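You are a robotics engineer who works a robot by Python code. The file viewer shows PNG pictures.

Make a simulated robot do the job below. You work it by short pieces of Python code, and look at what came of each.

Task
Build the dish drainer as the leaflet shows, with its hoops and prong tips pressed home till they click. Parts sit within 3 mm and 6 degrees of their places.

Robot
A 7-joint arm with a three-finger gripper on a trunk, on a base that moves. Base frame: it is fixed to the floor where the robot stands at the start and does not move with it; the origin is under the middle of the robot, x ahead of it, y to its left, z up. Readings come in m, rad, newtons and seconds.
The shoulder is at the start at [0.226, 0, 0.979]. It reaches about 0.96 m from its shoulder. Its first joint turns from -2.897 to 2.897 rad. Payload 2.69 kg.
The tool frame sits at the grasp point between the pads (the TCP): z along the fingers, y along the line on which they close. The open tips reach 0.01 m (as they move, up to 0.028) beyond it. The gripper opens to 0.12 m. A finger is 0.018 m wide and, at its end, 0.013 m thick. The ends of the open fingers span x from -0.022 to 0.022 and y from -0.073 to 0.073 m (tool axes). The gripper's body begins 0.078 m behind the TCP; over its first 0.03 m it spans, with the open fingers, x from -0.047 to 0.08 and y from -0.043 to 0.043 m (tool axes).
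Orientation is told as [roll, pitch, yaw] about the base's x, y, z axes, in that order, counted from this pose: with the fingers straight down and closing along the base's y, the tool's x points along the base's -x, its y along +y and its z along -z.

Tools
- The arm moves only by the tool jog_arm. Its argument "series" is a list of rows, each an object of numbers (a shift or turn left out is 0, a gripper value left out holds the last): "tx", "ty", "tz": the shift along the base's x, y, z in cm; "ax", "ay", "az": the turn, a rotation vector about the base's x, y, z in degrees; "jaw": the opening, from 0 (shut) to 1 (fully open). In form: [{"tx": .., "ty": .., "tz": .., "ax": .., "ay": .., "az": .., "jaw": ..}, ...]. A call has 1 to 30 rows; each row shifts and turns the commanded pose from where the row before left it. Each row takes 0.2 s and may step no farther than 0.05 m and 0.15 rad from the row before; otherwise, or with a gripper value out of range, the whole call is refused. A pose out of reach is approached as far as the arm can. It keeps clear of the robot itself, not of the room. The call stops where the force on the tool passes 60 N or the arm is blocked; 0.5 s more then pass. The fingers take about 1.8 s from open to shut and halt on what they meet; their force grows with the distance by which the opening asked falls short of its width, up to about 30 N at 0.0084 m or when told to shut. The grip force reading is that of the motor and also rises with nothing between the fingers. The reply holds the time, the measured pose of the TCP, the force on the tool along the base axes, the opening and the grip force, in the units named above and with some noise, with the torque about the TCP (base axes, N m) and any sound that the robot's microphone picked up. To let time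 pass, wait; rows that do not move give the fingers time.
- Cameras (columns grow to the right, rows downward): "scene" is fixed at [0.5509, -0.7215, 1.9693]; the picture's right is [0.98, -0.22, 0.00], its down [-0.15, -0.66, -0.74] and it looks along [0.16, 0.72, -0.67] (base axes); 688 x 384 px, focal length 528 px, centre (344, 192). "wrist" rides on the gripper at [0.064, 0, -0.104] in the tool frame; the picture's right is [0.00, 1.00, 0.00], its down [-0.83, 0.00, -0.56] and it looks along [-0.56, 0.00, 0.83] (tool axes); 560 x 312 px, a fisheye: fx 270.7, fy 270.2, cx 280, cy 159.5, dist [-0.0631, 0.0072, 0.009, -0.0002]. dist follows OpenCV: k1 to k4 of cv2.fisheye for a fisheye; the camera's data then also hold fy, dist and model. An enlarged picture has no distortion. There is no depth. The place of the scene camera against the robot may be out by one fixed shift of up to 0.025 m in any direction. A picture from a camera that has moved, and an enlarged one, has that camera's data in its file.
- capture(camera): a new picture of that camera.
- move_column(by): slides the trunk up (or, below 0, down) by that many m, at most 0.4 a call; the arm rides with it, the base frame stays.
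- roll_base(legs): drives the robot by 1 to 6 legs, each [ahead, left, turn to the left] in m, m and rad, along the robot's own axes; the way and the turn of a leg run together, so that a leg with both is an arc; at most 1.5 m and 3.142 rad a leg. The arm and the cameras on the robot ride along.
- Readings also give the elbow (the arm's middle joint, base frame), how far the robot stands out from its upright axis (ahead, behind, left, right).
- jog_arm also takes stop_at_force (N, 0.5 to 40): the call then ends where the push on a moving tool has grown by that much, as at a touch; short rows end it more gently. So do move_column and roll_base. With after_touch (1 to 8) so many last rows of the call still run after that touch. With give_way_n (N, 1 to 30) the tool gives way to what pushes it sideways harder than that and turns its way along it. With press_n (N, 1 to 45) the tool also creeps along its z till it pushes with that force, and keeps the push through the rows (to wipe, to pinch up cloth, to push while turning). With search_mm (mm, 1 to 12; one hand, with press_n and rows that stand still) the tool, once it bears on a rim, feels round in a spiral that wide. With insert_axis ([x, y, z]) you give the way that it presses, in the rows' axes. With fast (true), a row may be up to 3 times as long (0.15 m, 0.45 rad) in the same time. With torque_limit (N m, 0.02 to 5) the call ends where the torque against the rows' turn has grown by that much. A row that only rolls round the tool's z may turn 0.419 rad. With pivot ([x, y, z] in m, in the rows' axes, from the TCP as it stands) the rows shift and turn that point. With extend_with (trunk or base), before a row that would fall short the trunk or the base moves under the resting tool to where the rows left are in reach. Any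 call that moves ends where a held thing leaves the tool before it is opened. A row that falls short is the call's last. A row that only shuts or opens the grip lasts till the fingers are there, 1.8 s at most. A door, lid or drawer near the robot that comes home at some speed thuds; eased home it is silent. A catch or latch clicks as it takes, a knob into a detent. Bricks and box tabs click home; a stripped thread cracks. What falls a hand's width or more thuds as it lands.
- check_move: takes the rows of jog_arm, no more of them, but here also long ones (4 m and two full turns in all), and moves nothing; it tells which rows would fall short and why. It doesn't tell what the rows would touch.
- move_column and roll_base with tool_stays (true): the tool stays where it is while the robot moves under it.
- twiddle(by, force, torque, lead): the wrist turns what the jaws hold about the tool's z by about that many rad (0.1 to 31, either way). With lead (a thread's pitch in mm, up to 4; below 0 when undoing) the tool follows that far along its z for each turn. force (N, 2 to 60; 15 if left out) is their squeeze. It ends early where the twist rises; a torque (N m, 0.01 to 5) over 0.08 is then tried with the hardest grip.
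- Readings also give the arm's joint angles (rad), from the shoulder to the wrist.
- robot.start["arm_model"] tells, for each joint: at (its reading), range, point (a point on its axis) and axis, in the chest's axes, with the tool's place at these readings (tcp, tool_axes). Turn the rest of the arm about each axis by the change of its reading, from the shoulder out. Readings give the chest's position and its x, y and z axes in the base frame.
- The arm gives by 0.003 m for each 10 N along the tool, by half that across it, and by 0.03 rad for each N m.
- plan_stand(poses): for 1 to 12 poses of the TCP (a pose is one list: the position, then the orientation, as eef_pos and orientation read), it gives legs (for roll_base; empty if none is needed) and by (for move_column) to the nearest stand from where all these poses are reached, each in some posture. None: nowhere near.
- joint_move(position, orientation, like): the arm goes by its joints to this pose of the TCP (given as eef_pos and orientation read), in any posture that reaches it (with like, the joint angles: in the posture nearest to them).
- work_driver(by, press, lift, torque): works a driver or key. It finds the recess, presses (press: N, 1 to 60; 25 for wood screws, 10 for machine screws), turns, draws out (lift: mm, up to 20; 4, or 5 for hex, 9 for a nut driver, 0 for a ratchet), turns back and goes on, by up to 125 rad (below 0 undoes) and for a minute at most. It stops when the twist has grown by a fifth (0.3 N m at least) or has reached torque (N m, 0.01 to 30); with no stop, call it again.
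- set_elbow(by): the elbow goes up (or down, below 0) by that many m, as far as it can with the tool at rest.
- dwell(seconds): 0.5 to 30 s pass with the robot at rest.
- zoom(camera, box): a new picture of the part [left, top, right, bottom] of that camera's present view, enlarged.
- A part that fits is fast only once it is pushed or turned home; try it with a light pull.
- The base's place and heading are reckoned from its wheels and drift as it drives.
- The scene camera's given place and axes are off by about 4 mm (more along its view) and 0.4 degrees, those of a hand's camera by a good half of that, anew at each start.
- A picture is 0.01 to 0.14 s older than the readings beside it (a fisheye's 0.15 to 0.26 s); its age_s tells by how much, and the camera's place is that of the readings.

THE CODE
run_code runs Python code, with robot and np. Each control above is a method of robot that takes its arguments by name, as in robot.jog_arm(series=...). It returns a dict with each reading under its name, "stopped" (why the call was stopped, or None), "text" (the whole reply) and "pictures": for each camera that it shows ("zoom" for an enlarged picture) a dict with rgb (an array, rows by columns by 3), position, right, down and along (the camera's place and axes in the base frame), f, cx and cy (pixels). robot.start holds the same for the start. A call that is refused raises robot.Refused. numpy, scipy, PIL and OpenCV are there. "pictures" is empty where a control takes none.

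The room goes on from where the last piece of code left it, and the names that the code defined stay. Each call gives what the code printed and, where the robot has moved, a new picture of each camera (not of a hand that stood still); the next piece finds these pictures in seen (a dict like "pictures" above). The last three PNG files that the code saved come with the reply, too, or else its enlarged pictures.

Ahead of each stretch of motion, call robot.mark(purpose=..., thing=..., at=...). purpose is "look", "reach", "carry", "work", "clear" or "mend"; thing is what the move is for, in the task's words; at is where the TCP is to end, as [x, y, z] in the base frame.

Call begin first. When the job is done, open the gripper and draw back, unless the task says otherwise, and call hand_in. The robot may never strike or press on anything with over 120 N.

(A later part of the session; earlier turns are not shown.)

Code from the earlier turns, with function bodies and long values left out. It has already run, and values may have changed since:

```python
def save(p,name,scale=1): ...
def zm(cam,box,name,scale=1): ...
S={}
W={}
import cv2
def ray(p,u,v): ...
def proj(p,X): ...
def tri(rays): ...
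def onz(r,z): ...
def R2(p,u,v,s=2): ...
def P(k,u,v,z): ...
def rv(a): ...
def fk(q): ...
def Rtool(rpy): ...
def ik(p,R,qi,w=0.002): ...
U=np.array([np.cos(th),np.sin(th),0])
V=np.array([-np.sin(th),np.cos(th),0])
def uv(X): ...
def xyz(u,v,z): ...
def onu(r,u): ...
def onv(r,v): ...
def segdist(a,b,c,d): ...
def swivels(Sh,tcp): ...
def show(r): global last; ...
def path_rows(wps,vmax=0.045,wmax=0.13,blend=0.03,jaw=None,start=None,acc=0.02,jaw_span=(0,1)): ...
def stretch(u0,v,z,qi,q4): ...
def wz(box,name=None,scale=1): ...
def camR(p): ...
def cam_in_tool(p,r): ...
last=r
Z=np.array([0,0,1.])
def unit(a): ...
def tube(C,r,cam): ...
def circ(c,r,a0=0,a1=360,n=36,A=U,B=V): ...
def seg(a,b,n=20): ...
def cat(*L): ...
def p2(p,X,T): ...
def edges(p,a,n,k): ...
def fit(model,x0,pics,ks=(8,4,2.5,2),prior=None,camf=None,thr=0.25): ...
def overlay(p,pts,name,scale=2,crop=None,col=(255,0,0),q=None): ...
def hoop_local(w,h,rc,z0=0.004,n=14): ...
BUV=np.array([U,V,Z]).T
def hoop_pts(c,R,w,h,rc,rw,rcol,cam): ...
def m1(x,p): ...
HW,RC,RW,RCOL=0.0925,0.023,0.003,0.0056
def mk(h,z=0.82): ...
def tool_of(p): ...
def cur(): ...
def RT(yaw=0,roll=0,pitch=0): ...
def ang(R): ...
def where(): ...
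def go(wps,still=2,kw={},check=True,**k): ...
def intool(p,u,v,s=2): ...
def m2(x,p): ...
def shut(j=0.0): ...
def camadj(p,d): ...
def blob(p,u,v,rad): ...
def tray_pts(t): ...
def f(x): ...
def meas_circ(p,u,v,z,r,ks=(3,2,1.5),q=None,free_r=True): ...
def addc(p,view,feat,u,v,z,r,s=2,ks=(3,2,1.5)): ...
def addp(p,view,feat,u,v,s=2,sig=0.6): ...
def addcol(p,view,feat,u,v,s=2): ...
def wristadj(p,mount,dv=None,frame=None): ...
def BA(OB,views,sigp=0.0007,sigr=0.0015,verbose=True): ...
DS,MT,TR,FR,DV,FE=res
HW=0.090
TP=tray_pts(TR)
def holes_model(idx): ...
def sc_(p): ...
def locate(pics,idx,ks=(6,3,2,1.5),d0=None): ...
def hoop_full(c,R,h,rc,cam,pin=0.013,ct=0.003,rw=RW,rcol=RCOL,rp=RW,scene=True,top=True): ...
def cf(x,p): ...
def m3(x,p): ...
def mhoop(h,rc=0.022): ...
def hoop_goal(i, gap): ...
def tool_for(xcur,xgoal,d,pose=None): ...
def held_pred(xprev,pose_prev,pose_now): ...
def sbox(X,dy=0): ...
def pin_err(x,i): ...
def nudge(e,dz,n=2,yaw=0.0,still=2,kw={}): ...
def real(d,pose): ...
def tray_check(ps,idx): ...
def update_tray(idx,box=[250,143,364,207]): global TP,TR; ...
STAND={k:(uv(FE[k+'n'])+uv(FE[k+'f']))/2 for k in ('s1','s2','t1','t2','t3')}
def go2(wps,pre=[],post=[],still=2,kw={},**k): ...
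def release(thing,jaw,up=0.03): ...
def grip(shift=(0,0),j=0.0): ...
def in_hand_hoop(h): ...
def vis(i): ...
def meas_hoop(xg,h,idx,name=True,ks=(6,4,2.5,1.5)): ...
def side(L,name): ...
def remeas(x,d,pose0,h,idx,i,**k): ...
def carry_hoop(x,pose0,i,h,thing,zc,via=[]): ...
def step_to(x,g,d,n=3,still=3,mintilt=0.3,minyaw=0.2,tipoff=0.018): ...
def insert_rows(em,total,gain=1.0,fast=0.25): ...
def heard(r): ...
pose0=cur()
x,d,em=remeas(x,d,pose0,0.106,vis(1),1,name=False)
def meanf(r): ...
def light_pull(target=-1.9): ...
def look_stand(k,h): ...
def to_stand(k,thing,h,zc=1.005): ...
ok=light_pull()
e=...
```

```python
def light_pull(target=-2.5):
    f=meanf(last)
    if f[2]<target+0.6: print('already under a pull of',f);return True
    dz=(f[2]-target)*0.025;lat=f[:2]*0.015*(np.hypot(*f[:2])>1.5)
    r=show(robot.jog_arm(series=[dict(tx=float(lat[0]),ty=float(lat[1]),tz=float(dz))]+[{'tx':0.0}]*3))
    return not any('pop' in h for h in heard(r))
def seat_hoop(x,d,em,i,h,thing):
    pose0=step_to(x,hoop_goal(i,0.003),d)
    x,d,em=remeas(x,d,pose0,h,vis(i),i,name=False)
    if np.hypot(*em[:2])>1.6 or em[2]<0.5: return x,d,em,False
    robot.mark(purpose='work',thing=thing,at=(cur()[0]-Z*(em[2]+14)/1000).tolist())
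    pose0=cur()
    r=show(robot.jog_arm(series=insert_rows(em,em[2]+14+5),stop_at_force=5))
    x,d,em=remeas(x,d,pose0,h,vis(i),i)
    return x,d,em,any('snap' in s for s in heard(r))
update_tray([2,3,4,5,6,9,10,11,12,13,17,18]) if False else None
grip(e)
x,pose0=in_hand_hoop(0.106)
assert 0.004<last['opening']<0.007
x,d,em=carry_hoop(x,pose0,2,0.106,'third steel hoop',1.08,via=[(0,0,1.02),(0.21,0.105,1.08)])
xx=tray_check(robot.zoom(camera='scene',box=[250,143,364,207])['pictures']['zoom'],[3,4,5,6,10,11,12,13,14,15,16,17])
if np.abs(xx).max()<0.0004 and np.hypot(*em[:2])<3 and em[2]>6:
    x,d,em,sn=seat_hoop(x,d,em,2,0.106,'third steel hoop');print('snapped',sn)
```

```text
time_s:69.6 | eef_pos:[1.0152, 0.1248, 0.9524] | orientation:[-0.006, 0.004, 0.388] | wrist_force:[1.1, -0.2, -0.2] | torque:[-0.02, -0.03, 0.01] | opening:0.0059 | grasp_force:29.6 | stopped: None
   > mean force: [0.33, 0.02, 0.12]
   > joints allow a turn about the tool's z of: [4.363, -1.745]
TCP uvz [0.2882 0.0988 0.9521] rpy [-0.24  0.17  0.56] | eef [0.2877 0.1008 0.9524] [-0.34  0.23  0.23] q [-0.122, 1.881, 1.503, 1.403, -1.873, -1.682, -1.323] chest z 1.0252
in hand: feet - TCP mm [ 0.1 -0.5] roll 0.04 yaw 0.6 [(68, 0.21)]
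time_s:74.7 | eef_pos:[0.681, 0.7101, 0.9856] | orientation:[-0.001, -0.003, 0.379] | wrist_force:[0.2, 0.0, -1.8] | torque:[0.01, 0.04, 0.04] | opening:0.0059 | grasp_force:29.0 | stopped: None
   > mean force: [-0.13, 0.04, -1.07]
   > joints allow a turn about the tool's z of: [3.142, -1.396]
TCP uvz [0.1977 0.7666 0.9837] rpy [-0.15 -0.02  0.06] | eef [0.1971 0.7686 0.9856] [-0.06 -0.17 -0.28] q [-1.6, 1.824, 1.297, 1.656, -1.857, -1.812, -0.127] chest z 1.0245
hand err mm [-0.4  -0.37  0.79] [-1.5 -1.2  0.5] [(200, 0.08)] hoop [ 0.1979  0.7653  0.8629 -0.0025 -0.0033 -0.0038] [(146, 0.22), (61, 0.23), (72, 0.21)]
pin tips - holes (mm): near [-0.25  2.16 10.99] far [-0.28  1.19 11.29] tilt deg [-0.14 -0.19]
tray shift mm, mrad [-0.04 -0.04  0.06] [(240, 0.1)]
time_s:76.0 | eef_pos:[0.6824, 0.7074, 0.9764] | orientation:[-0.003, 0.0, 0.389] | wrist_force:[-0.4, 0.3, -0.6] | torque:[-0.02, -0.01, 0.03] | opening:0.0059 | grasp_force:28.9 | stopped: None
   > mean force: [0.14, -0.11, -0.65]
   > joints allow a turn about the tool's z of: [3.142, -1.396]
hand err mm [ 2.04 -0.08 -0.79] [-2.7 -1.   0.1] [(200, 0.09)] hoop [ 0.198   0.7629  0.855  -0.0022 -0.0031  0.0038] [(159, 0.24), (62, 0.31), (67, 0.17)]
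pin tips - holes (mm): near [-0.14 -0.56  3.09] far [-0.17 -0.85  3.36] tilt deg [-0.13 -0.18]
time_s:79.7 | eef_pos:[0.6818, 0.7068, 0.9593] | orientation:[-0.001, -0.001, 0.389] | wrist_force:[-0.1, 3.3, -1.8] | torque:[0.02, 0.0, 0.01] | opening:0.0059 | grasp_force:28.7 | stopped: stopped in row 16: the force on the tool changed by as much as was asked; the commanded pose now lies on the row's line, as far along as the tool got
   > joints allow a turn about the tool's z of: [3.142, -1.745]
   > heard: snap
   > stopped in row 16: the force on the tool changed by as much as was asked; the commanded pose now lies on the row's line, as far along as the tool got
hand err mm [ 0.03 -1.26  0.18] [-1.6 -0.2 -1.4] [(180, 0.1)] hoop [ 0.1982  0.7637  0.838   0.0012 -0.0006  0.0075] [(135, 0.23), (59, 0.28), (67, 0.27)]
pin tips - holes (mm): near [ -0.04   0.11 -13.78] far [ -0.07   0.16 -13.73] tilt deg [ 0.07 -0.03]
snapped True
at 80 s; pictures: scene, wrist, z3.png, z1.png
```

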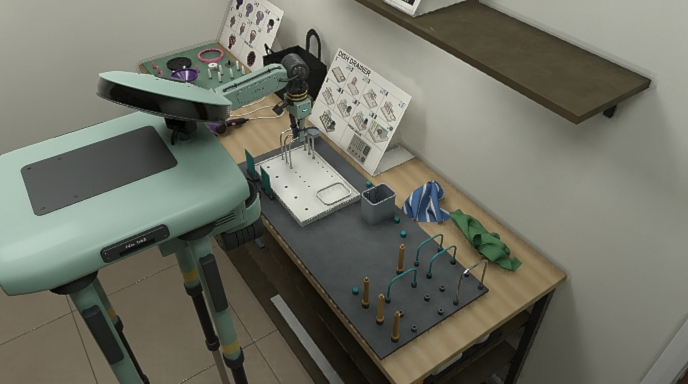

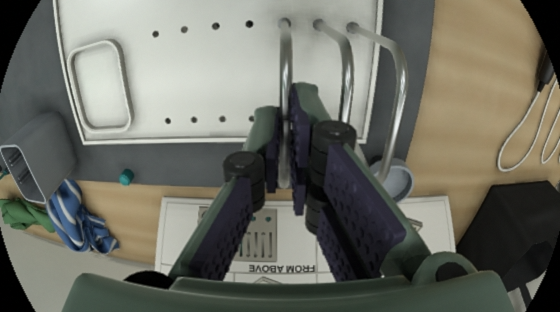

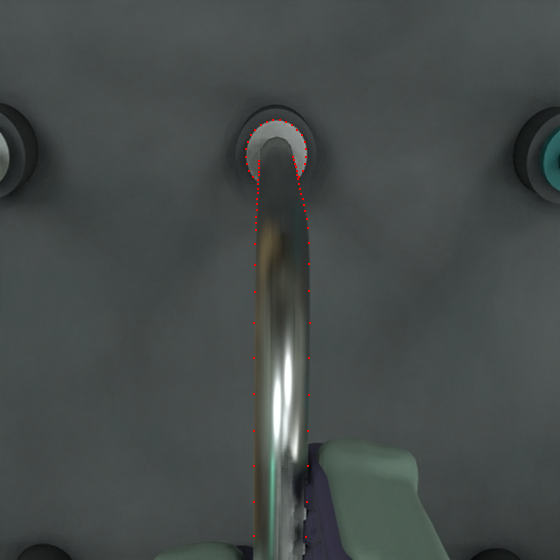

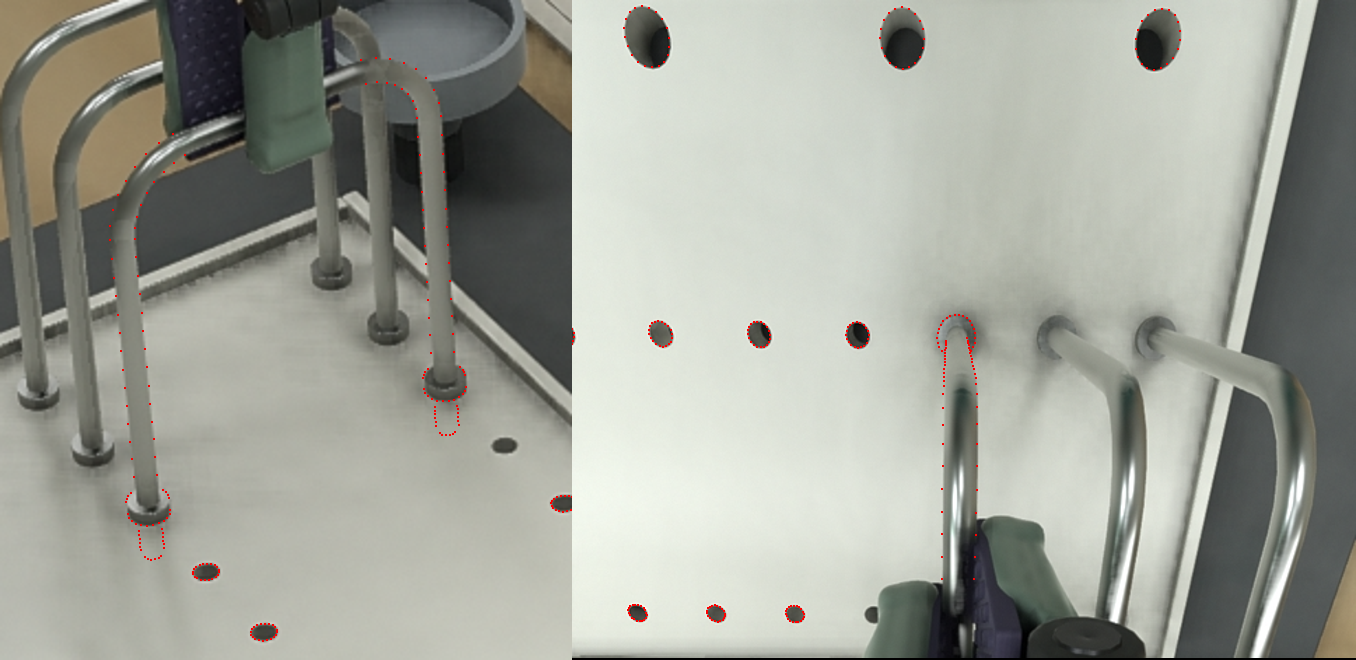

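```python
ok=light_pull(-3.0);print(ok)
if ok:
    release('third steel hoop',0.13)
    e=to_stand('s2','fourth steel hoop',0.106)
    assert np.hypot(*e)<4
    grip(e)
    x,pose0=in_hand_hoop(0.106)
    assert 0.004<last['opening']<0.007
    x,d,em=carry_hoop(x,pose0,3,0.106,'fourth steel hoop',1.08,via=[(0,0,1.02),(0.21,0.07,1.08)])
    xx=tray_check(robot.zoom(camera='scene',box=[250,143,364,207])['pictures']['zoom'],[4,5,6,11,12,13,14,15,16,17])
    if np.abs(xx[:2]).max()<0.0004 and np.hypot(*em[:2])<4 and em[2]>6:
        x,d,em,sn=seat_hoop(x,d,em,3,0.106,'fourth steel hoop');print('snapped',sn)
```

```text
time_s:80.5 | eef_pos:[0.6818, 0.707, 0.9593] | orientation:[-0.003, 0.0, 0.389] | wrist_force:[0.1, 1.4, -3.4] | torque:[0.02, -0.03, 0.03] | opening:0.0059 | grasp_force:28.7 | stopped: None
   > mean force: [-0.53, 0.97, -2.63]
   > joints allow a turn about the tool's z of: [3.142, -1.745]
True
time_s:81.1 | eef_pos:[0.6835, 0.7078, 0.961] | orientation:[-0.002, -0.002, 0.398] | wrist_force:[-0.5, 0.8, 0.2] | torque:[0.03, -0.01, 0.01] | opening:0.016 | grasp_force:0.0 | stopped: None
   > mean force: [0.01, 0.27, -0.92]
   > joints allow a turn about the tool's z of: [3.142, -1.745]
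   > heard: pop
time_s:85.8 | eef_pos:[1.0373, 0.075, 0.9483] | orientation:[0.003, 0.0, 0.384] | wrist_force:[0.0, 0.0, -0.4] | torque:[-0.01, -0.04, 0.0] | opening:0.026 | grasp_force:0.0 | stopped: None
   > mean force: [-0.6, -0.12, -0.4]
   > joints allow a turn about the tool's z of: [4.189, -1.745]
TCP uvz [0.289  0.0446 0.9489] rpy [0.12 0.06 0.16] | eef [0.2895 0.0463 0.9483] [0.17 0.   0.  ] q [0.045, 1.883, 1.566, 1.234, -1.866, -1.677, -1.3] chest z 1.0262
feet - TCP mm [-1.7  0.2] [(30, 0.03)]
time_s:86.7 | eef_pos:[1.0357, 0.0726, 0.9507] | orientation:[0.003, 0.0, 0.384] | wrist_force:[0.0, 0.7, -0.2] | torque:[0.03, 0.0, 0.0] | opening:0.0056 | grasp_force:28.1 | stopped: None
   > mean force: [0.06, -0.2, 0.2]
   > joints allow a turn about the tool's z of: [4.189, -1.745]
TCP uvz [0.2892 0.0443 0.9503] rpy [0.05 0.02 0.17] | eef [0.2871 0.0447 0.9507] [0.17 0.   0.  ] q [0.044, 1.885, 1.564, 1.243, -1.868, -1.679, -1.307] chest z 1.0262
in hand: feet - TCP mm [0.9 0.5] roll 0.54 yaw 0.18 [(69, 0.14)]
time_s:92.0 | eef_pos:[0.6909, 0.6798, 0.9824] | orientation:[-0.01, 0.001, 0.382] | wrist_force:[-0.1, 0.7, -0.3] | torque:[0.01, -0.02, 0.01] | opening:0.0056 | grasp_force:29.0 | stopped: None
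   > mean force: [0.24, -0.16, -0.86]
   > joints allow a turn about the tool's z of: [3.142, -1.047]
TCP uvz [0.1962 0.7348 0.9828] rpy [-0.64  0.22  0.12] | eef [0.1949 0.7368 0.9824] [-0.57  0.06 -0.11] q [-1.602, 1.838, 1.293, 1.733, -1.897, -1.791, -0.209] chest z 1.0263
hand err mm [-0.4   0.06  0.6 ] [-1.5 -1.5  1.3] [(168, 0.08)] hoop [ 0.1964  0.7331  0.8641 -0.0082  0.005  -0.0029] [(153, 0.23), (63, 0.26), (72, 0.18)]
pin tips - holes (mm): near [-2.13 -1.17 12.6 ] far [-2.16 -2.06 12.16] tilt deg [-0.47  0.29]
tray shift mm, mrad [-0.07  0.01  0.34] [(200, 0.1)]
time_s:93.3 | eef_pos:[0.6928, 0.6808, 0.9743] | orientation:[0.001, 0.005, 0.391] | wrist_force:[-0.2, -1.3, -0.4] | torque:[0.01, 0.01, 0.02] | opening:0.0056 | grasp_force:28.5 | stopped: None
   > mean force: [-0.16, -0.06, -0.71]
   > joints allow a turn about the tool's z of: [3.142, -1.222]
hand err mm [ 0.1  -1.09 -0.82] [-1. -0. -1.] [(160, 0.09)] hoop [0.1983 0.7345 0.8545 0.0058 0.0055 0.0072] [(155, 0.24), (56, 0.22), (67, 0.18)]
pin tips - holes (mm): near [-0.22  0.1   2.98] far [-0.25  0.11  2.48] tilt deg [0.33 0.32]
time_s:96.7 | eef_pos:[0.6925, 0.6809, 0.9574] | orientation:[0.001, 0.004, 0.391] | wrist_force:[-1.4, -0.2, -0.2] | torque:[-0.01, -0.1, 0.03] | opening:0.0056 | grasp_force:28.7 | stopped: stopped in row 14: the force on the tool changed by as much as was asked; the commanded pose now lies on the row's line, as far along as the tool got
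   > joints allow a turn about the tool's z of: [3.142, -1.571]
   > heard: snap
   > stopped in row 14: the force on the tool changed by as much as was asked; the commanded pose now lies on the row's line, as far along as the tool got
hand err mm [-0.68 -1.02 -0.21] [-1.5 -2.3  1.7] [(160, 0.1)] hoop [ 0.1984  0.7346  0.8379  0.0002 -0.0002  0.0082] [(128, 0.21), (55, 0.31), (67, 0.26)]
pin tips - holes (mm): near [ -0.01   0.03 -13.8 ] far [ -0.04   0.13 -13.78] tilt deg [ 0.01 -0.01]
snapped True
at 97 s; pictures: scene, wrist, z3.png, z1.png
```

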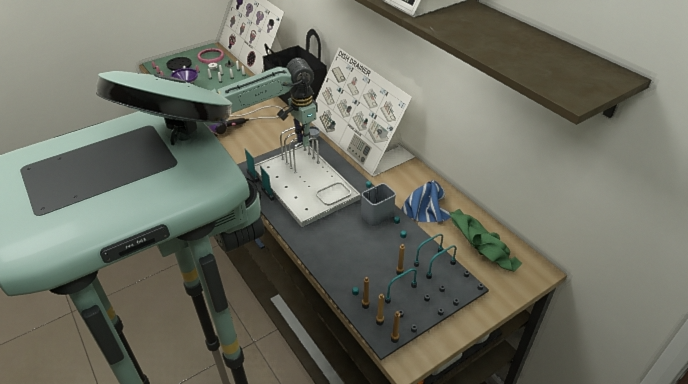

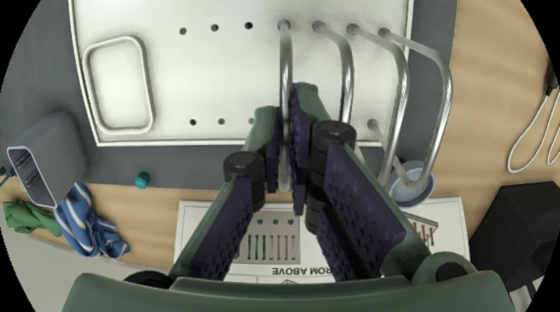

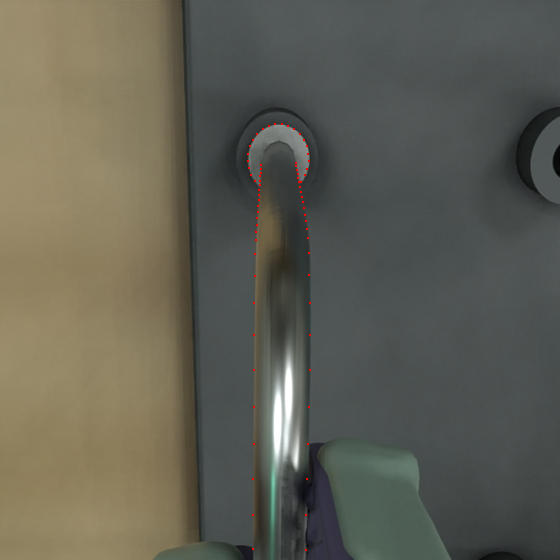

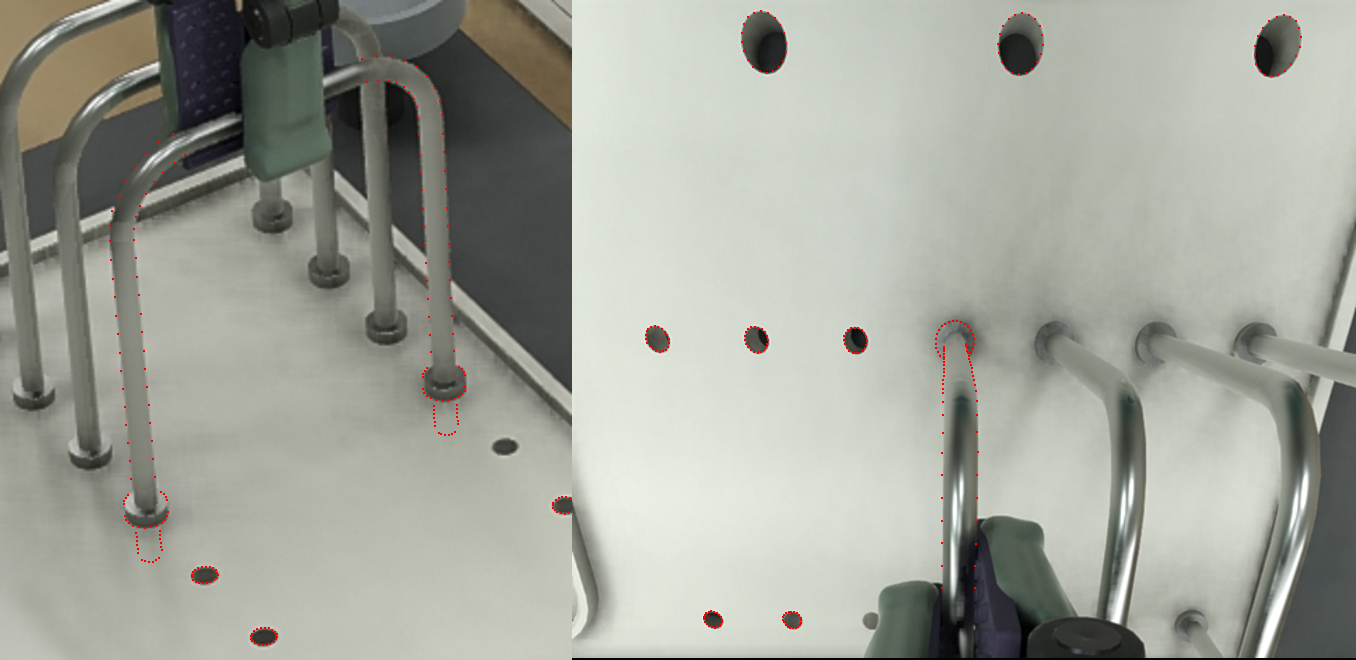

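```python
def check_hoops(ids,name='z1.png',box=None):
    ps=robot.zoom(camera='scene',box=box or sbox(TP[2]/2+TP[9]/2+Z*0.04))['pictures']['zoom'];q=sc_(ps);P_=[]
    for i in ids:
        h=0.106 if i<4 else HT;g=hoop_goal(i,-0.0138);mh=mhoop(h)
        m=lambda x,p: mh([g[0],g[1],x[0],x[1],x[2],g[5]],p)
        x,rr=fit(m,[g[2],0,0],[ps],ks=(5,3,2,1.5),camf=lambda x,p:q)
        print('hoop',i,'above seat mm',round((x[0]-g[2])*1000,2),'tilt',np.degrees(x[1:]).round(2),rr);P_.append(m(x,q)[0])
    c=proj(q,np.mean([TP[i]/2+TP[i+7]/2 for i in ids],0)+Z*0.04)
    overlay(ps,None,name,3,(c[0]-170,max(c[1]-170,0),c[0]+170,min(c[1]+150,384)),q=q)
HT=0.062
check_hoops([0,1,2,3])
p=wristadj(W['e1'],MT);t,R=tool_of(W['e1'])
def tl(u,v,xx):
    o,dd=R2(p,u,v);o=R.T@(o-t);dd=R.T@dd;return o+dd*(xx-o[0])/dd[0]
for nm,u_,v_,xx in [('R knuckle outer',935,790,0.022),('R knuckle inner',717,775,0.022),('R knuckle low',826,730,0.022),('R tip outer',748,575,0.021),('R prox outer',1060,1110,0.021),('R prox outer2',935,905,0.021),('L knuckle outer',285,940,0.009),('L prox outer',243,1115,0.008),('L tip outer',438,695,0.008)]: print(nm,tl(u_,v_,xx))
```

```text
hoop 0 above seat mm 0.23 tilt [ 0.06 -0.06] [(121, 0.31)]
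hoop 1 above seat mm 0.15 tilt [-0.14 -0.02] [(118, 0.28)]
hoop 2 above seat mm -0.1 tilt [ 0.47 -0.17] [(137, 0.3)]
hoop 3 above seat mm 0.14 tilt [ 0.14 -0.17] [(129, 0.18)]
R knuckle outer [ 0.022   0.0226 -0.0259]
R knuckle inner [ 0.022   0.0078 -0.0238]
R knuckle low [ 0.022   0.0167 -0.0164]
R tip outer [0.021  0.0154 0.0214]
R prox outer [ 0.021   0.0214 -0.0572]
R prox outer2 [ 0.021   0.0197 -0.0389]
L knuckle outer [ 0.009  -0.0238 -0.0255]
L prox outer [ 0.008  -0.0233 -0.0436]
L tip outer [ 0.008  -0.0163  0.0213]
at 97 s; pictures: z1.png
```

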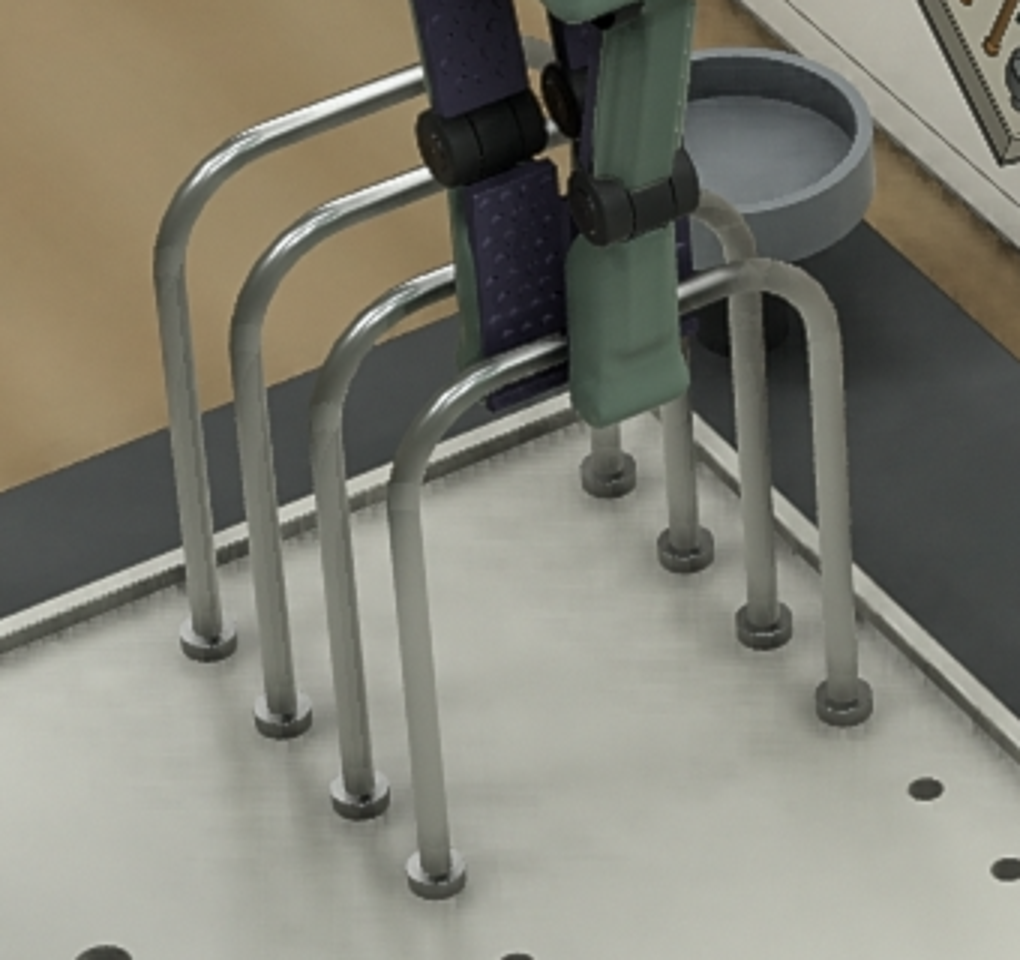

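```python
def release(thing,jaw,up=0.03,push=0.07):
    t,R=cur();robot.mark(purpose='clear',thing=thing,at=(t+Z*up).tolist())
    r=show(robot.jog_arm(series=([{'tz':-push}] if push else [])+[{'jaw':jaw}]))
    assert not any('pop' in h for h in heard(r)),'POP'
    return r
release('fourth steel hoop',0.135)
pw=wz([165,0,405,110]);d,rr=locate([pw],vis(3),ks=(7,4,2,1.5));t,R=cur();a=uv(t)
g=hoop_goal(2,-0.0138);tg=xyz(g[0],g[1],0.9585)-d[:3]
robot.mark(purpose='mend',thing='third steel hoop',at=tg.tolist())
go2([(t+Z*0.028,None),(tg+Z*0.027,RT(0.5)),(tg,RT(0.5))],blend=[0.007,0.007],vmax=0.014,acc=0.008,still=2)
pw=wz([165,0,405,110]);d,rr=locate([pw],[4,5,6,11,12,13,14,15,16,17],ks=(7,4,2,1.5));t,R=real(d,cur())
e=(g[:2]-uv(t+R@[0,0,0.015])[:2])*1000;print('bar - TCP',e,ang(R),rr)
save(pw,'z1.png')
```

```text
time_s:97.3 | eef_pos:[0.6938, 0.6807, 0.9563] | orientation:[0.001, 0.004, 0.391] | wrist_force:[-0.9, 0.8, -0.3] | torque:[0.0, 0.01, -0.01] | opening:0.0162 | grasp_force:0.0 | stopped: None
   > joints allow a turn about the tool's z of: [3.142, -1.571]
time_s:99.2 | eef_pos:[0.6832, 0.7069, 0.9574] | orientation:[0.001, 0.004, 0.391] | wrist_force:[-0.1, 0.0, 0.3] | torque:[-0.01, -0.05, 0.0] | opening:0.0162 | grasp_force:0.0 | stopped: None
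   > mean force: [0.22, 0.16, -0.12]
   > joints allow a turn about the tool's z of: [3.142, -1.92]
TCP uvz [0.1987 0.7632 0.9563] rpy [0.08 0.16 0.69] | eef [0.1979 0.7648 0.9574] [0.06 0.23 0.4 ] q [-1.604, 1.789, 1.332, 1.698, -1.82, -1.778, -0.159] chest z 1.0256
bar - TCP [-0.5997  0.5302] [0.0051 0.149  0.7173] [(155, 0.13)]
at 99 s; pictures: scene, wrist, z1.png
```

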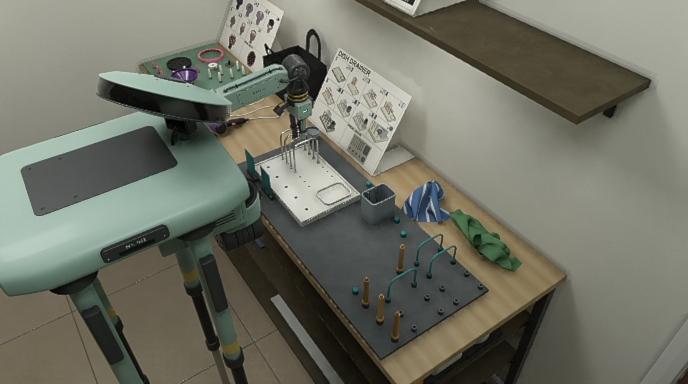

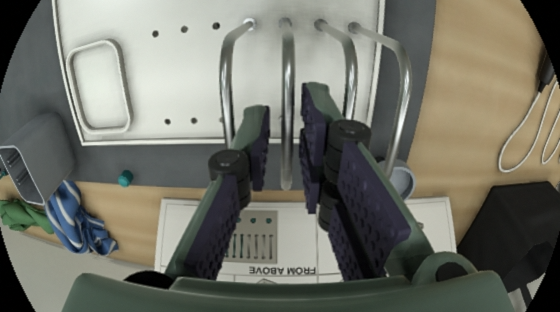

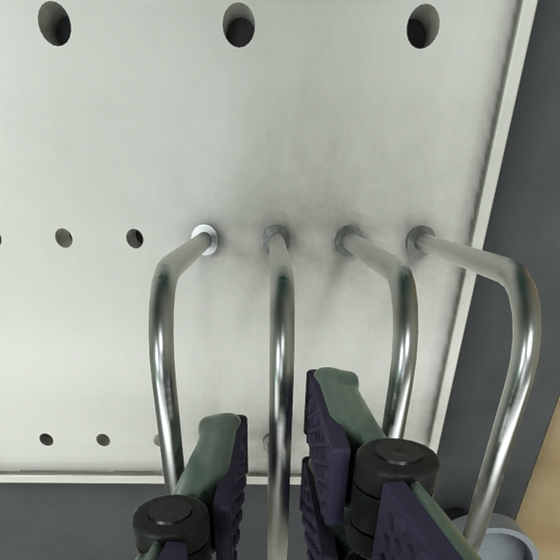

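```python
grip()
r=show(robot.jog_arm(series=[dict(tz=0.2),dict(tz=0.45),dict(tz=0.5)]))
r=show(robot.jog_arm(series=[dict(tz=-0.28)]*3+[dict(tz=-0.12)]*8,stop_at_force=6));where()
check_hoops([0,1,2,3])
```

```text
time_s:100.6 | eef_pos:[0.6832, 0.7069, 0.9574] | orientation:[-0.001, -0.002, 0.39] | wrist_force:[0.2, 0.0, 0.2] | torque:[-0.02, 0.0, 0.02] | opening:0.0055 | grasp_force:29.3 | stopped: None
   > mean force: [0.02, -0.04, 0.24]
   > joints allow a turn about the tool's z of: [3.142, -1.92]
TCP uvz [0.1992 0.7637 0.9565] rpy [-0.08 -0.06  0.66] | eef [0.1979 0.7648 0.9574] [-0.06 -0.11  0.35] q [-1.606, 1.785, 1.33, 1.698, -1.822, -1.775, -0.157] chest z 1.0256
time_s:101.6 | eef_pos:[0.6832, 0.7075, 0.9686] | orientation:[-0.001, -0.002, 0.39] | wrist_force:[-0.2, -0.6, -0.3] | torque:[-0.02, 0.0, 0.0] | opening:0.0055 | grasp_force:29.1 | stopped: None
   > joints allow a turn about the tool's z of: [3.142, -1.745]
time_s:104.0 | eef_pos:[0.6827, 0.7069, 0.957] | orientation:[-0.001, -0.002, 0.39] | wrist_force:[0.1, 0.4, 0.0] | torque:[0.01, 0.02, -0.04] | opening:0.0055 | grasp_force:28.8 | stopped: stopped in row 9: the force on the tool changed by as much as was asked; the commanded pose now lies on the row's line, as far along as the tool got
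   > joints allow a turn about the tool's z of: [3.142, -1.92]
   > heard: snap
   > stopped in row 9: the force on the tool changed by as much as was asked; the commanded pose now lies on the row's line, as far along as the tool got
TCP uvz [0.198  0.7638 0.9568] rpy [-0.08 -0.15  0.74] | eef [0.1975 0.765  0.957 ] [-0.06 -0.11  0.35] q [-1.609, 1.791, 1.332, 1.696, -1.826, -1.772, -0.154] chest z 1.0239
hoop 0 above seat mm 0.26 tilt [ 0.03 -0.08] [(113, 0.31)]
hoop 1 above seat mm 0.19 tilt [-0.08 -0.05] [(141, 0.31)]
hoop 2 above seat mm 0.18 tilt [ 0.25 -0.21] [(137, 0.27)]
hoop 3 above seat mm 0.16 tilt [ 0.13 -0.2 ] [(129, 0.19)]
at 104 s; pictures: scene, wrist, z1.png
```

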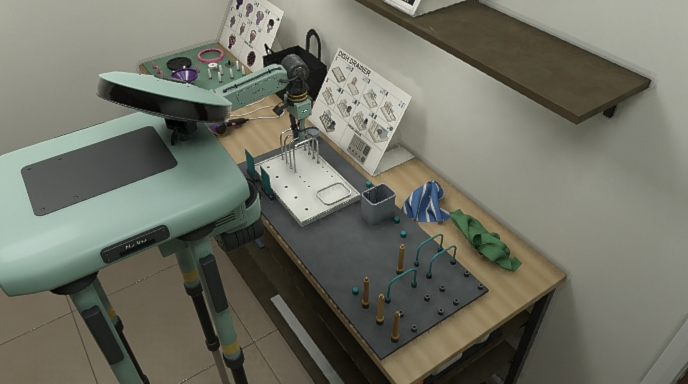

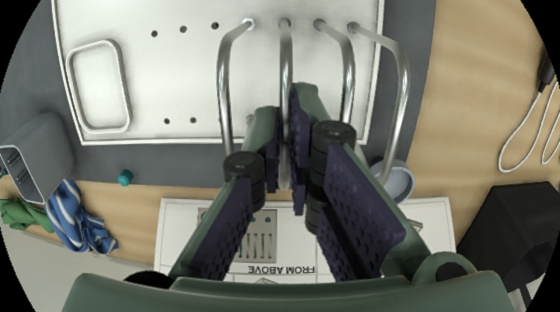

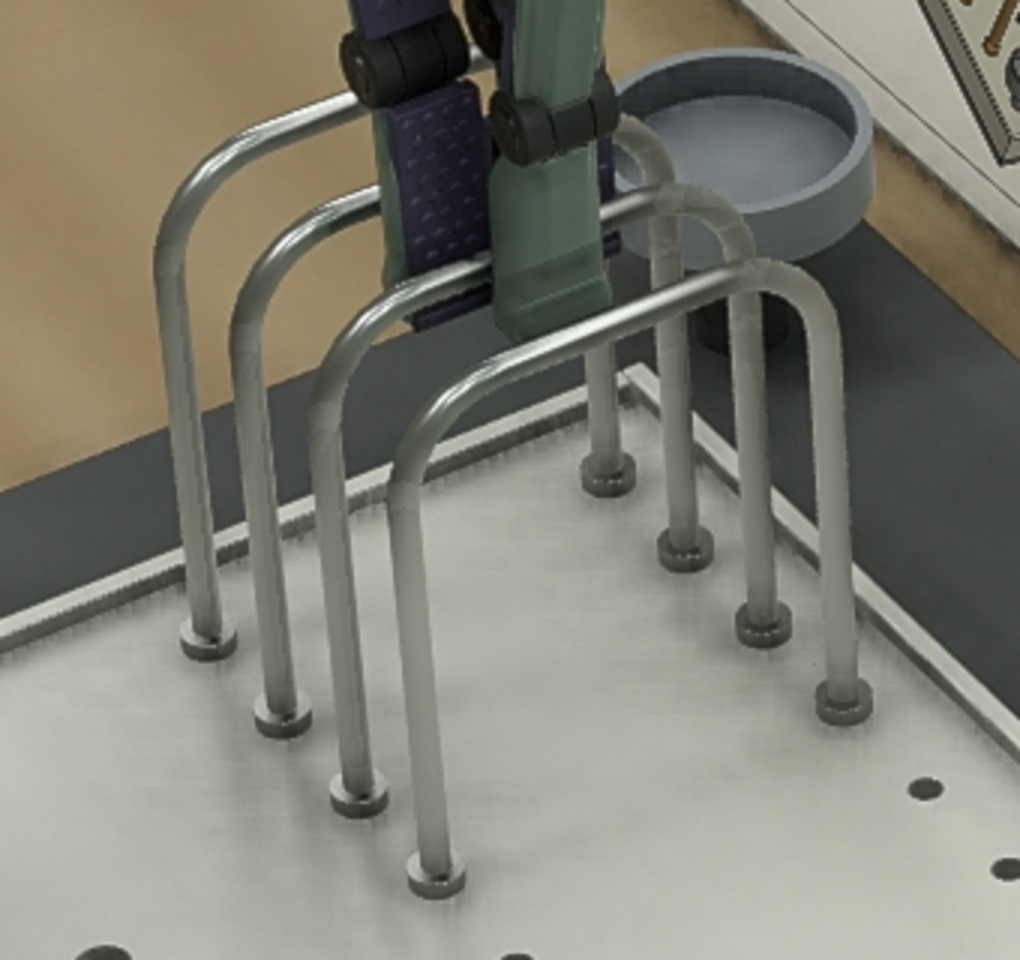

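```python
cfx=lambda x,p: sc_(p) if p['f']>3000 else wristadj(p,MT,DV['c'])
m=lambda x,p: hoop_pts(xyz(x[0],x[1],x[2]),BUV@rv([x[3],0,0.006]),HW,x[4],x[5],RW,0.0055,np.array(p['position']))
for k in ('t3','t2'):
    c=STAND[k];xx,rr=fit(m,[c[0],c[1],0.83,0,0.062,0.022],[S['h1'],W['c1']],ks=(4,2.5,1.5),camf=cfx);print(k,xx,rr)
HT=round(float(xx[4]+xx[2]-0.83),3);print(HT)
def to_stand(k,thing,h,zc=1.005,roll=0,first=None):
    c=STAND[k];t,R=cur();a=uv(t);Rg=RT(0.33,roll);tg=xyz(c[0],c[1],0.83+h)-Rg[:,2]*0.016
    robot.mark(purpose='reach',thing=thing,at=tg.tolist())
    up=t-R[:,2]*(zc-a[2])/abs(R[2,2]);top=tg-Rg[:,2]*(zc-0.015-tg[2])/abs(Rg[2,2])
    go2([(up,None),(top,Rg),(tg,Rg)],blend=[0.03,0.03],acc=0.014,jaw=0.22,jaw_span=(0.3,1))
    return look_stand(k,h,tg)
def look_stand(k,h,tg=None):
    pw=wz([190,0,350,200]);c=STAND[k];q=wristadj(pw,MT);t,R=tool_of(pw);b=uv(t+R[:,2]*0.016)
    m=lambda x,p: hoop_pts(xyz(x[0],x[1],0.83),BUV@rv([x[2],0,0.006]),HW,h,0.022,RW,0.0055,np.array(p['position']))
    m0=lambda x,p: circ(xyz(x[0]-HW/2,x[1],0.83),0.0055,50,310,30)
    x,rr=fit(m0,c[:2],[pw],ks=(8,5,3,2),camf=lambda x,p:q)
    overlay(pw,m(np.r_[x,0],q)[0],'z1.png',1,q=q)
    e=(x[:2]+[0,0.00027]-b[:2])*1000;print('feet - grip point mm',e.round(1),'z',b[2].round(4),rr);return e
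release('third steel hoop',0.135)
e=to_stand('t1','first teal hoop',HT,roll=10)
```

```text
t3 [ 0.2887  0.2058  0.8298 -0.0026  0.0621  0.0225] [(148, 0.25), (150, 0.24)]
t2 [0.2888 0.1517 0.8301 0.0002 0.0623 0.0229] [(145, 0.33), (149, 0.29)]
0.062
time_s:104.7 | eef_pos:[0.6814, 0.7071, 0.9565] | orientation:[-0.001, -0.002, 0.39] | wrist_force:[0.1, -0.3, 0.0] | torque:[-0.01, 0.04, -0.03] | opening:0.0162 | grasp_force:0.0 | stopped: None
   > joints allow a turn about the tool's z of: [3.142, -1.92]
time_s:109.1 | eef_pos:[0.8654, 0.1169, 0.9066] | orientation:[0.172, 0.002, 0.391] | wrist_force:[0.2, 0.5, 0.0] | torque:[-0.01, -0.01, 0.01] | opening:0.026 | grasp_force:0.0 | stopped: None
   > mean force: [0.33, 0.51, -0.56]
   > joints allow a turn about the tool's z of: [4.712, -1.396]
TCP uvz [0.1453 0.1485 0.9072] rpy [9.85 0.07 0.73] | eef [0.1458 0.1496 0.9066] [9.85 0.11 0.4 ] q [-0.22, 1.944, 1.527, 1.915, -1.962, -1.656, -1.698] chest z 1.0239
feet - grip point mm [-1.2  0.4] z 0.8914 [(25, 0.06)]
at 109 s; pictures: scene, wrist, z1.png
```

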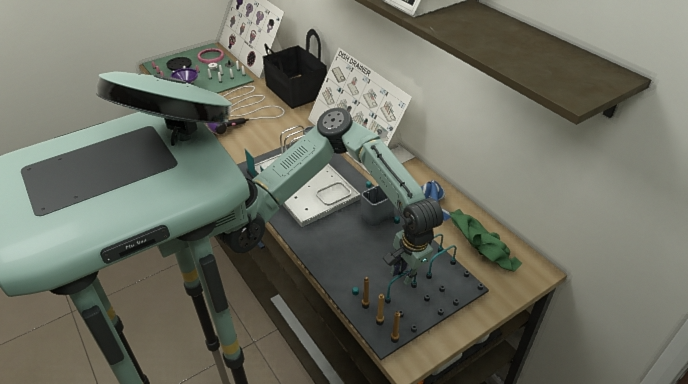

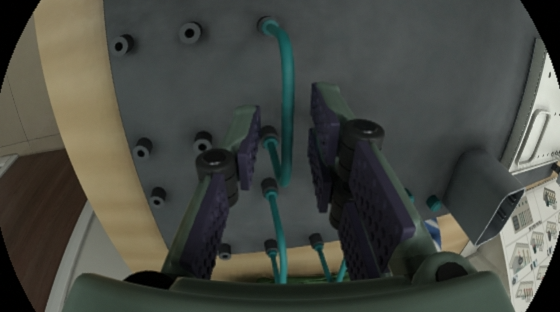

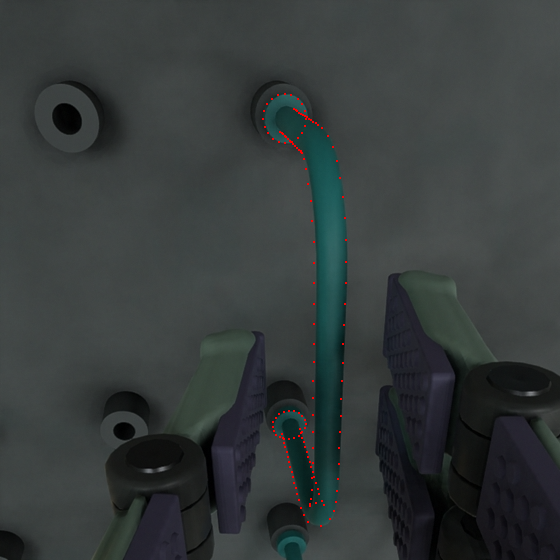

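```python
def in_hand_hoop(h):
    pn=wz([240,0,325,110]);t,R=tool_of(pn);a=uv(t+R[:,2]*0.016);mh=mhoop(h)
    m=lambda x,p: mh([x[0],x[1],0.83,x[2],0,x[3]],p)
    x,rr=fit(m,[a[0],a[1],0,np.radians(ang(R)[2])-0.003],[pn],ks=(16,10,6,3,2),camf=lambda x,p:wristadj(p,MT),prior=np.array([0.01,0.01,0.05,0.01]))
    print('in hand: feet - grip mm',((x[:2]-a[:2])*1000).round(1),'roll',np.degrees(x[2]).round(2),'yaw',np.degrees(x[3]).round(2),rr)
    assert rr[0][1]<0.6
    return np.array([x[0],x[1],0.83,x[2],0,x[3]]),(t,R)
def vis(i): return [j for j in range(i+1,min(i+5,7))]+[j for j in range(i+9,min(i+12,14))]+[j for j in range(14,19) if abs((TP[j]-TP[i])@V)<0.13]
def meas_hoop(xg,h,idx,name=True,ks=(6,4,2.5,1.5)):
    pw=wz([165,0,405,110] if h>0.1 else [140,0,420,100]);pn=wz([240,0,325,90]);ps=robot.zoom(camera='scene',box=sbox(xyz(*xg[:3])+Z*h*0.4))['pictures']['zoom']
    d,rr=locate([pw],idx,ks=(7,4,2,1.5))
    cf=lambda x,p: sc_(p) if p['f']>3000 else wristadj(p,MT,d)
    x0=np.array(xg,float);x0[:3]+=BUV.T@(d[:3]+np.cross(d[3:],xyz(*xg[:3])-tool_of(pw)[0]))
    m=mhoop(h)
    x,r2=fit(m,x0,[ps,pn,pw],ks=ks,camf=cf,prior=np.r_[[0.01]*3,[0.05]*3])
    print('hand err mm',(BUV.T@d[:3]*1000).round(2),(BUV.T@d[3:]*1000).round(1),rr,'hoop',x,r2)
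    hm=holes_model(idx)(0,0)[0]
    q=cf(x,ps);c=proj(q,xyz(*x[:3])+Z*h*0.4);A=overlay(ps,np.r_[m(x,q)[0],hm],None,2.0,(c[0]-130,max(c[1]-140,0),c[0]+130,min(c[1]+140,384)),q=q)
    q=cf(x,pw);B=overlay(pw,np.r_[m(x,q)[0],hm],None,1.15,(0,0,560,490),q=q)
    side([A,B],'z1.png')
    return x,d,(pw,pn,ps)
grip(e)
x,pose0=in_hand_hoop(HT)
assert 0.004<last['opening']<0.007
x,d,em=carry_hoop(x,pose0,4,HT,'first teal hoop',1.037)
xx=tray_check(robot.zoom(camera='scene',box=[250,143,364,207])['pictures']['zoom'],[5,6,12,13,14,15,16,17])
```

```text
time_s:110.0 | eef_pos:[0.8647, 0.117, 0.9075] | orientation:[0.172, 0.002, 0.391] | wrist_force:[0.5, -0.6, 0.0] | torque:[0.0, 0.0, -0.01] | opening:0.0057 | grasp_force:24.9 | stopped: None
   > mean force: [-0.14, 0.09, 0.0]
   > joints allow a turn about the tool's z of: [4.712, -1.396]
TCP uvz [0.1454 0.1484 0.9077] rpy [9.8  0.1  0.69] | eef [0.1452 0.1499 0.9075] [9.85 0.11 0.4 ] q [-0.222, 1.944, 1.527, 1.916, -1.962, -1.655, -1.7] chest z 1.0238
in hand: feet - grip mm [-0.5  0.1] roll 0.6 yaw 0.47 [(69, 0.23)]
time_s:114.5 | eef_pos:[0.7062, 0.6517, 0.9395] | orientation:[0.165, 0.003, 0.39] | wrist_force:[0.2, 0.2, -0.4] | torque:[0.0, -0.01, -0.01] | opening:0.0057 | grasp_force:28.4 | stopped: None
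   > mean force: [-0.05, 0.0, -0.79]
   > joints allow a turn about the tool's z of: [3.316, -1.92]
TCP uvz [0.1986 0.7032 0.9392] rpy [9.49 0.   0.62] | eef [0.1986 0.7051 0.9395] [9.45 0.17 0.35] q [-1.569, 1.822, 1.351, 1.939, -1.733, -1.747, -0.405] chest z 1.0242
hand err mm [-0.24 -1.44  0.02] [ 1.  -1.   0.7] [(140, 0.09)] hoop [ 0.198   0.7037  0.8625  0.0005 -0.0023  0.0038] [(164, 0.41), (65, 0.32), (70, 0.33)]
pin tips - holes (mm): near [-0.62 -1.7  10.68] far [-0.65 -1.99 10.88] tilt deg [ 0.03 -0.13]
tray shift mm, mrad [-0.07 -0.01  0.23] [(160, 0.09)]
at 115 s; pictures: scene, wrist, z1.png
```

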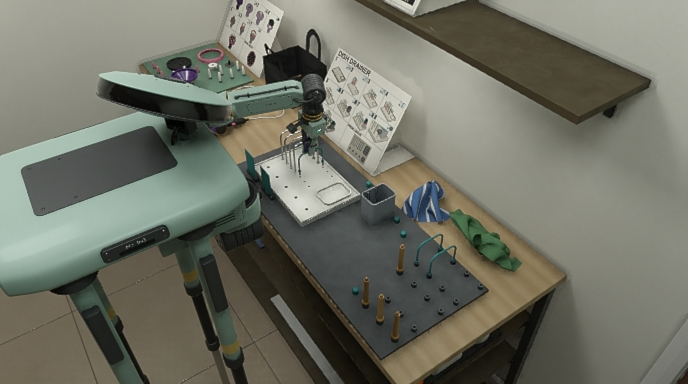

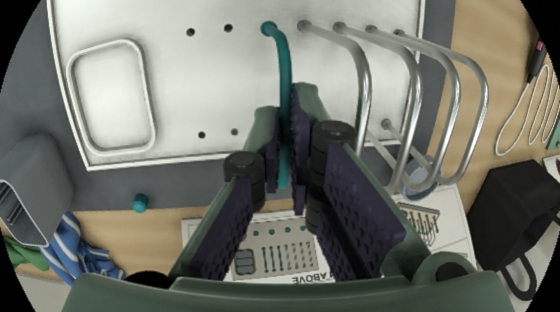

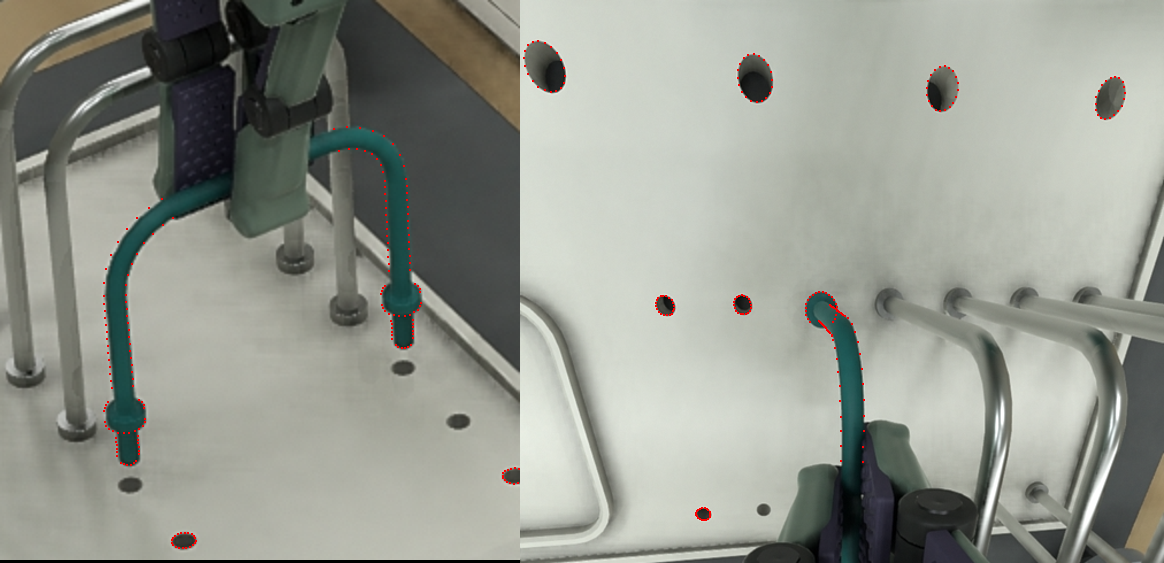

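```python
x,d,em,sn=seat_hoop(x,d,em,4,HT,'first teal hoop');print('snapped',sn)
```

```text
time_s:115.8 | eef_pos:[0.7064, 0.6523, 0.931] | orientation:[0.165, 0.003, 0.39] | wrist_force:[-0.5, -0.9, -0.3] | torque:[0.03, -0.02, 0.03] | opening:0.0057 | grasp_force:28.6 | stopped: None
   > mean force: [-0.24, -0.19, -0.4]
   > joints allow a turn about the tool's z of: [3.316, -2.094]
hand err mm [ 0.21 -1.27 -0.44] [-0.  -1.6  0.1] [(131, 0.12)] hoop [ 0.1987  0.7059  0.8548 -0.0014  0.0035  0.009 ] [(162, 0.38), (65, 0.58), (69, 0.3)]
pin tips - holes (mm): near [0.01 0.23 3.2 ] far [-0.02  0.41  2.88] tilt deg [-0.08  0.2 ]
time_s:119.1 | eef_pos:[0.7055, 0.6524, 0.9143] | orientation:[0.165, 0.003, 0.39] | wrist_force:[-0.4, -1.6, -0.9] | torque:[0.05, -0.03, -0.02] | opening:0.0057 | grasp_force:28.6 | stopped: stopped in row 14: the force on the tool changed by as much as was asked; the commanded pose now lies on the row's line, as far along as the tool got
   > joints allow a turn about the tool's z of: [3.316, -2.618]
   > heard: snap
   > stopped in row 14: the force on the tool changed by as much as was asked; the commanded pose now lies on the row's line, as far along as the tool got
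hand err mm [ 0.53 -0.01  0.78] [ 0.8 -1.2  1.4] [(115, 0.14)] hoop [ 0.1983  0.7051  0.8382 -0.0073  0.0031  0.0056] [(132, 0.36), (65, 0.64), (69, 0.24)]
pin tips - holes (mm): near [ -0.39  -0.47 -13.34] far [ -0.42  -0.6  -13.62] tilt deg [-0.42  0.18]
snapped True
at 119 s; pictures: scene, wrist, z1.png
```

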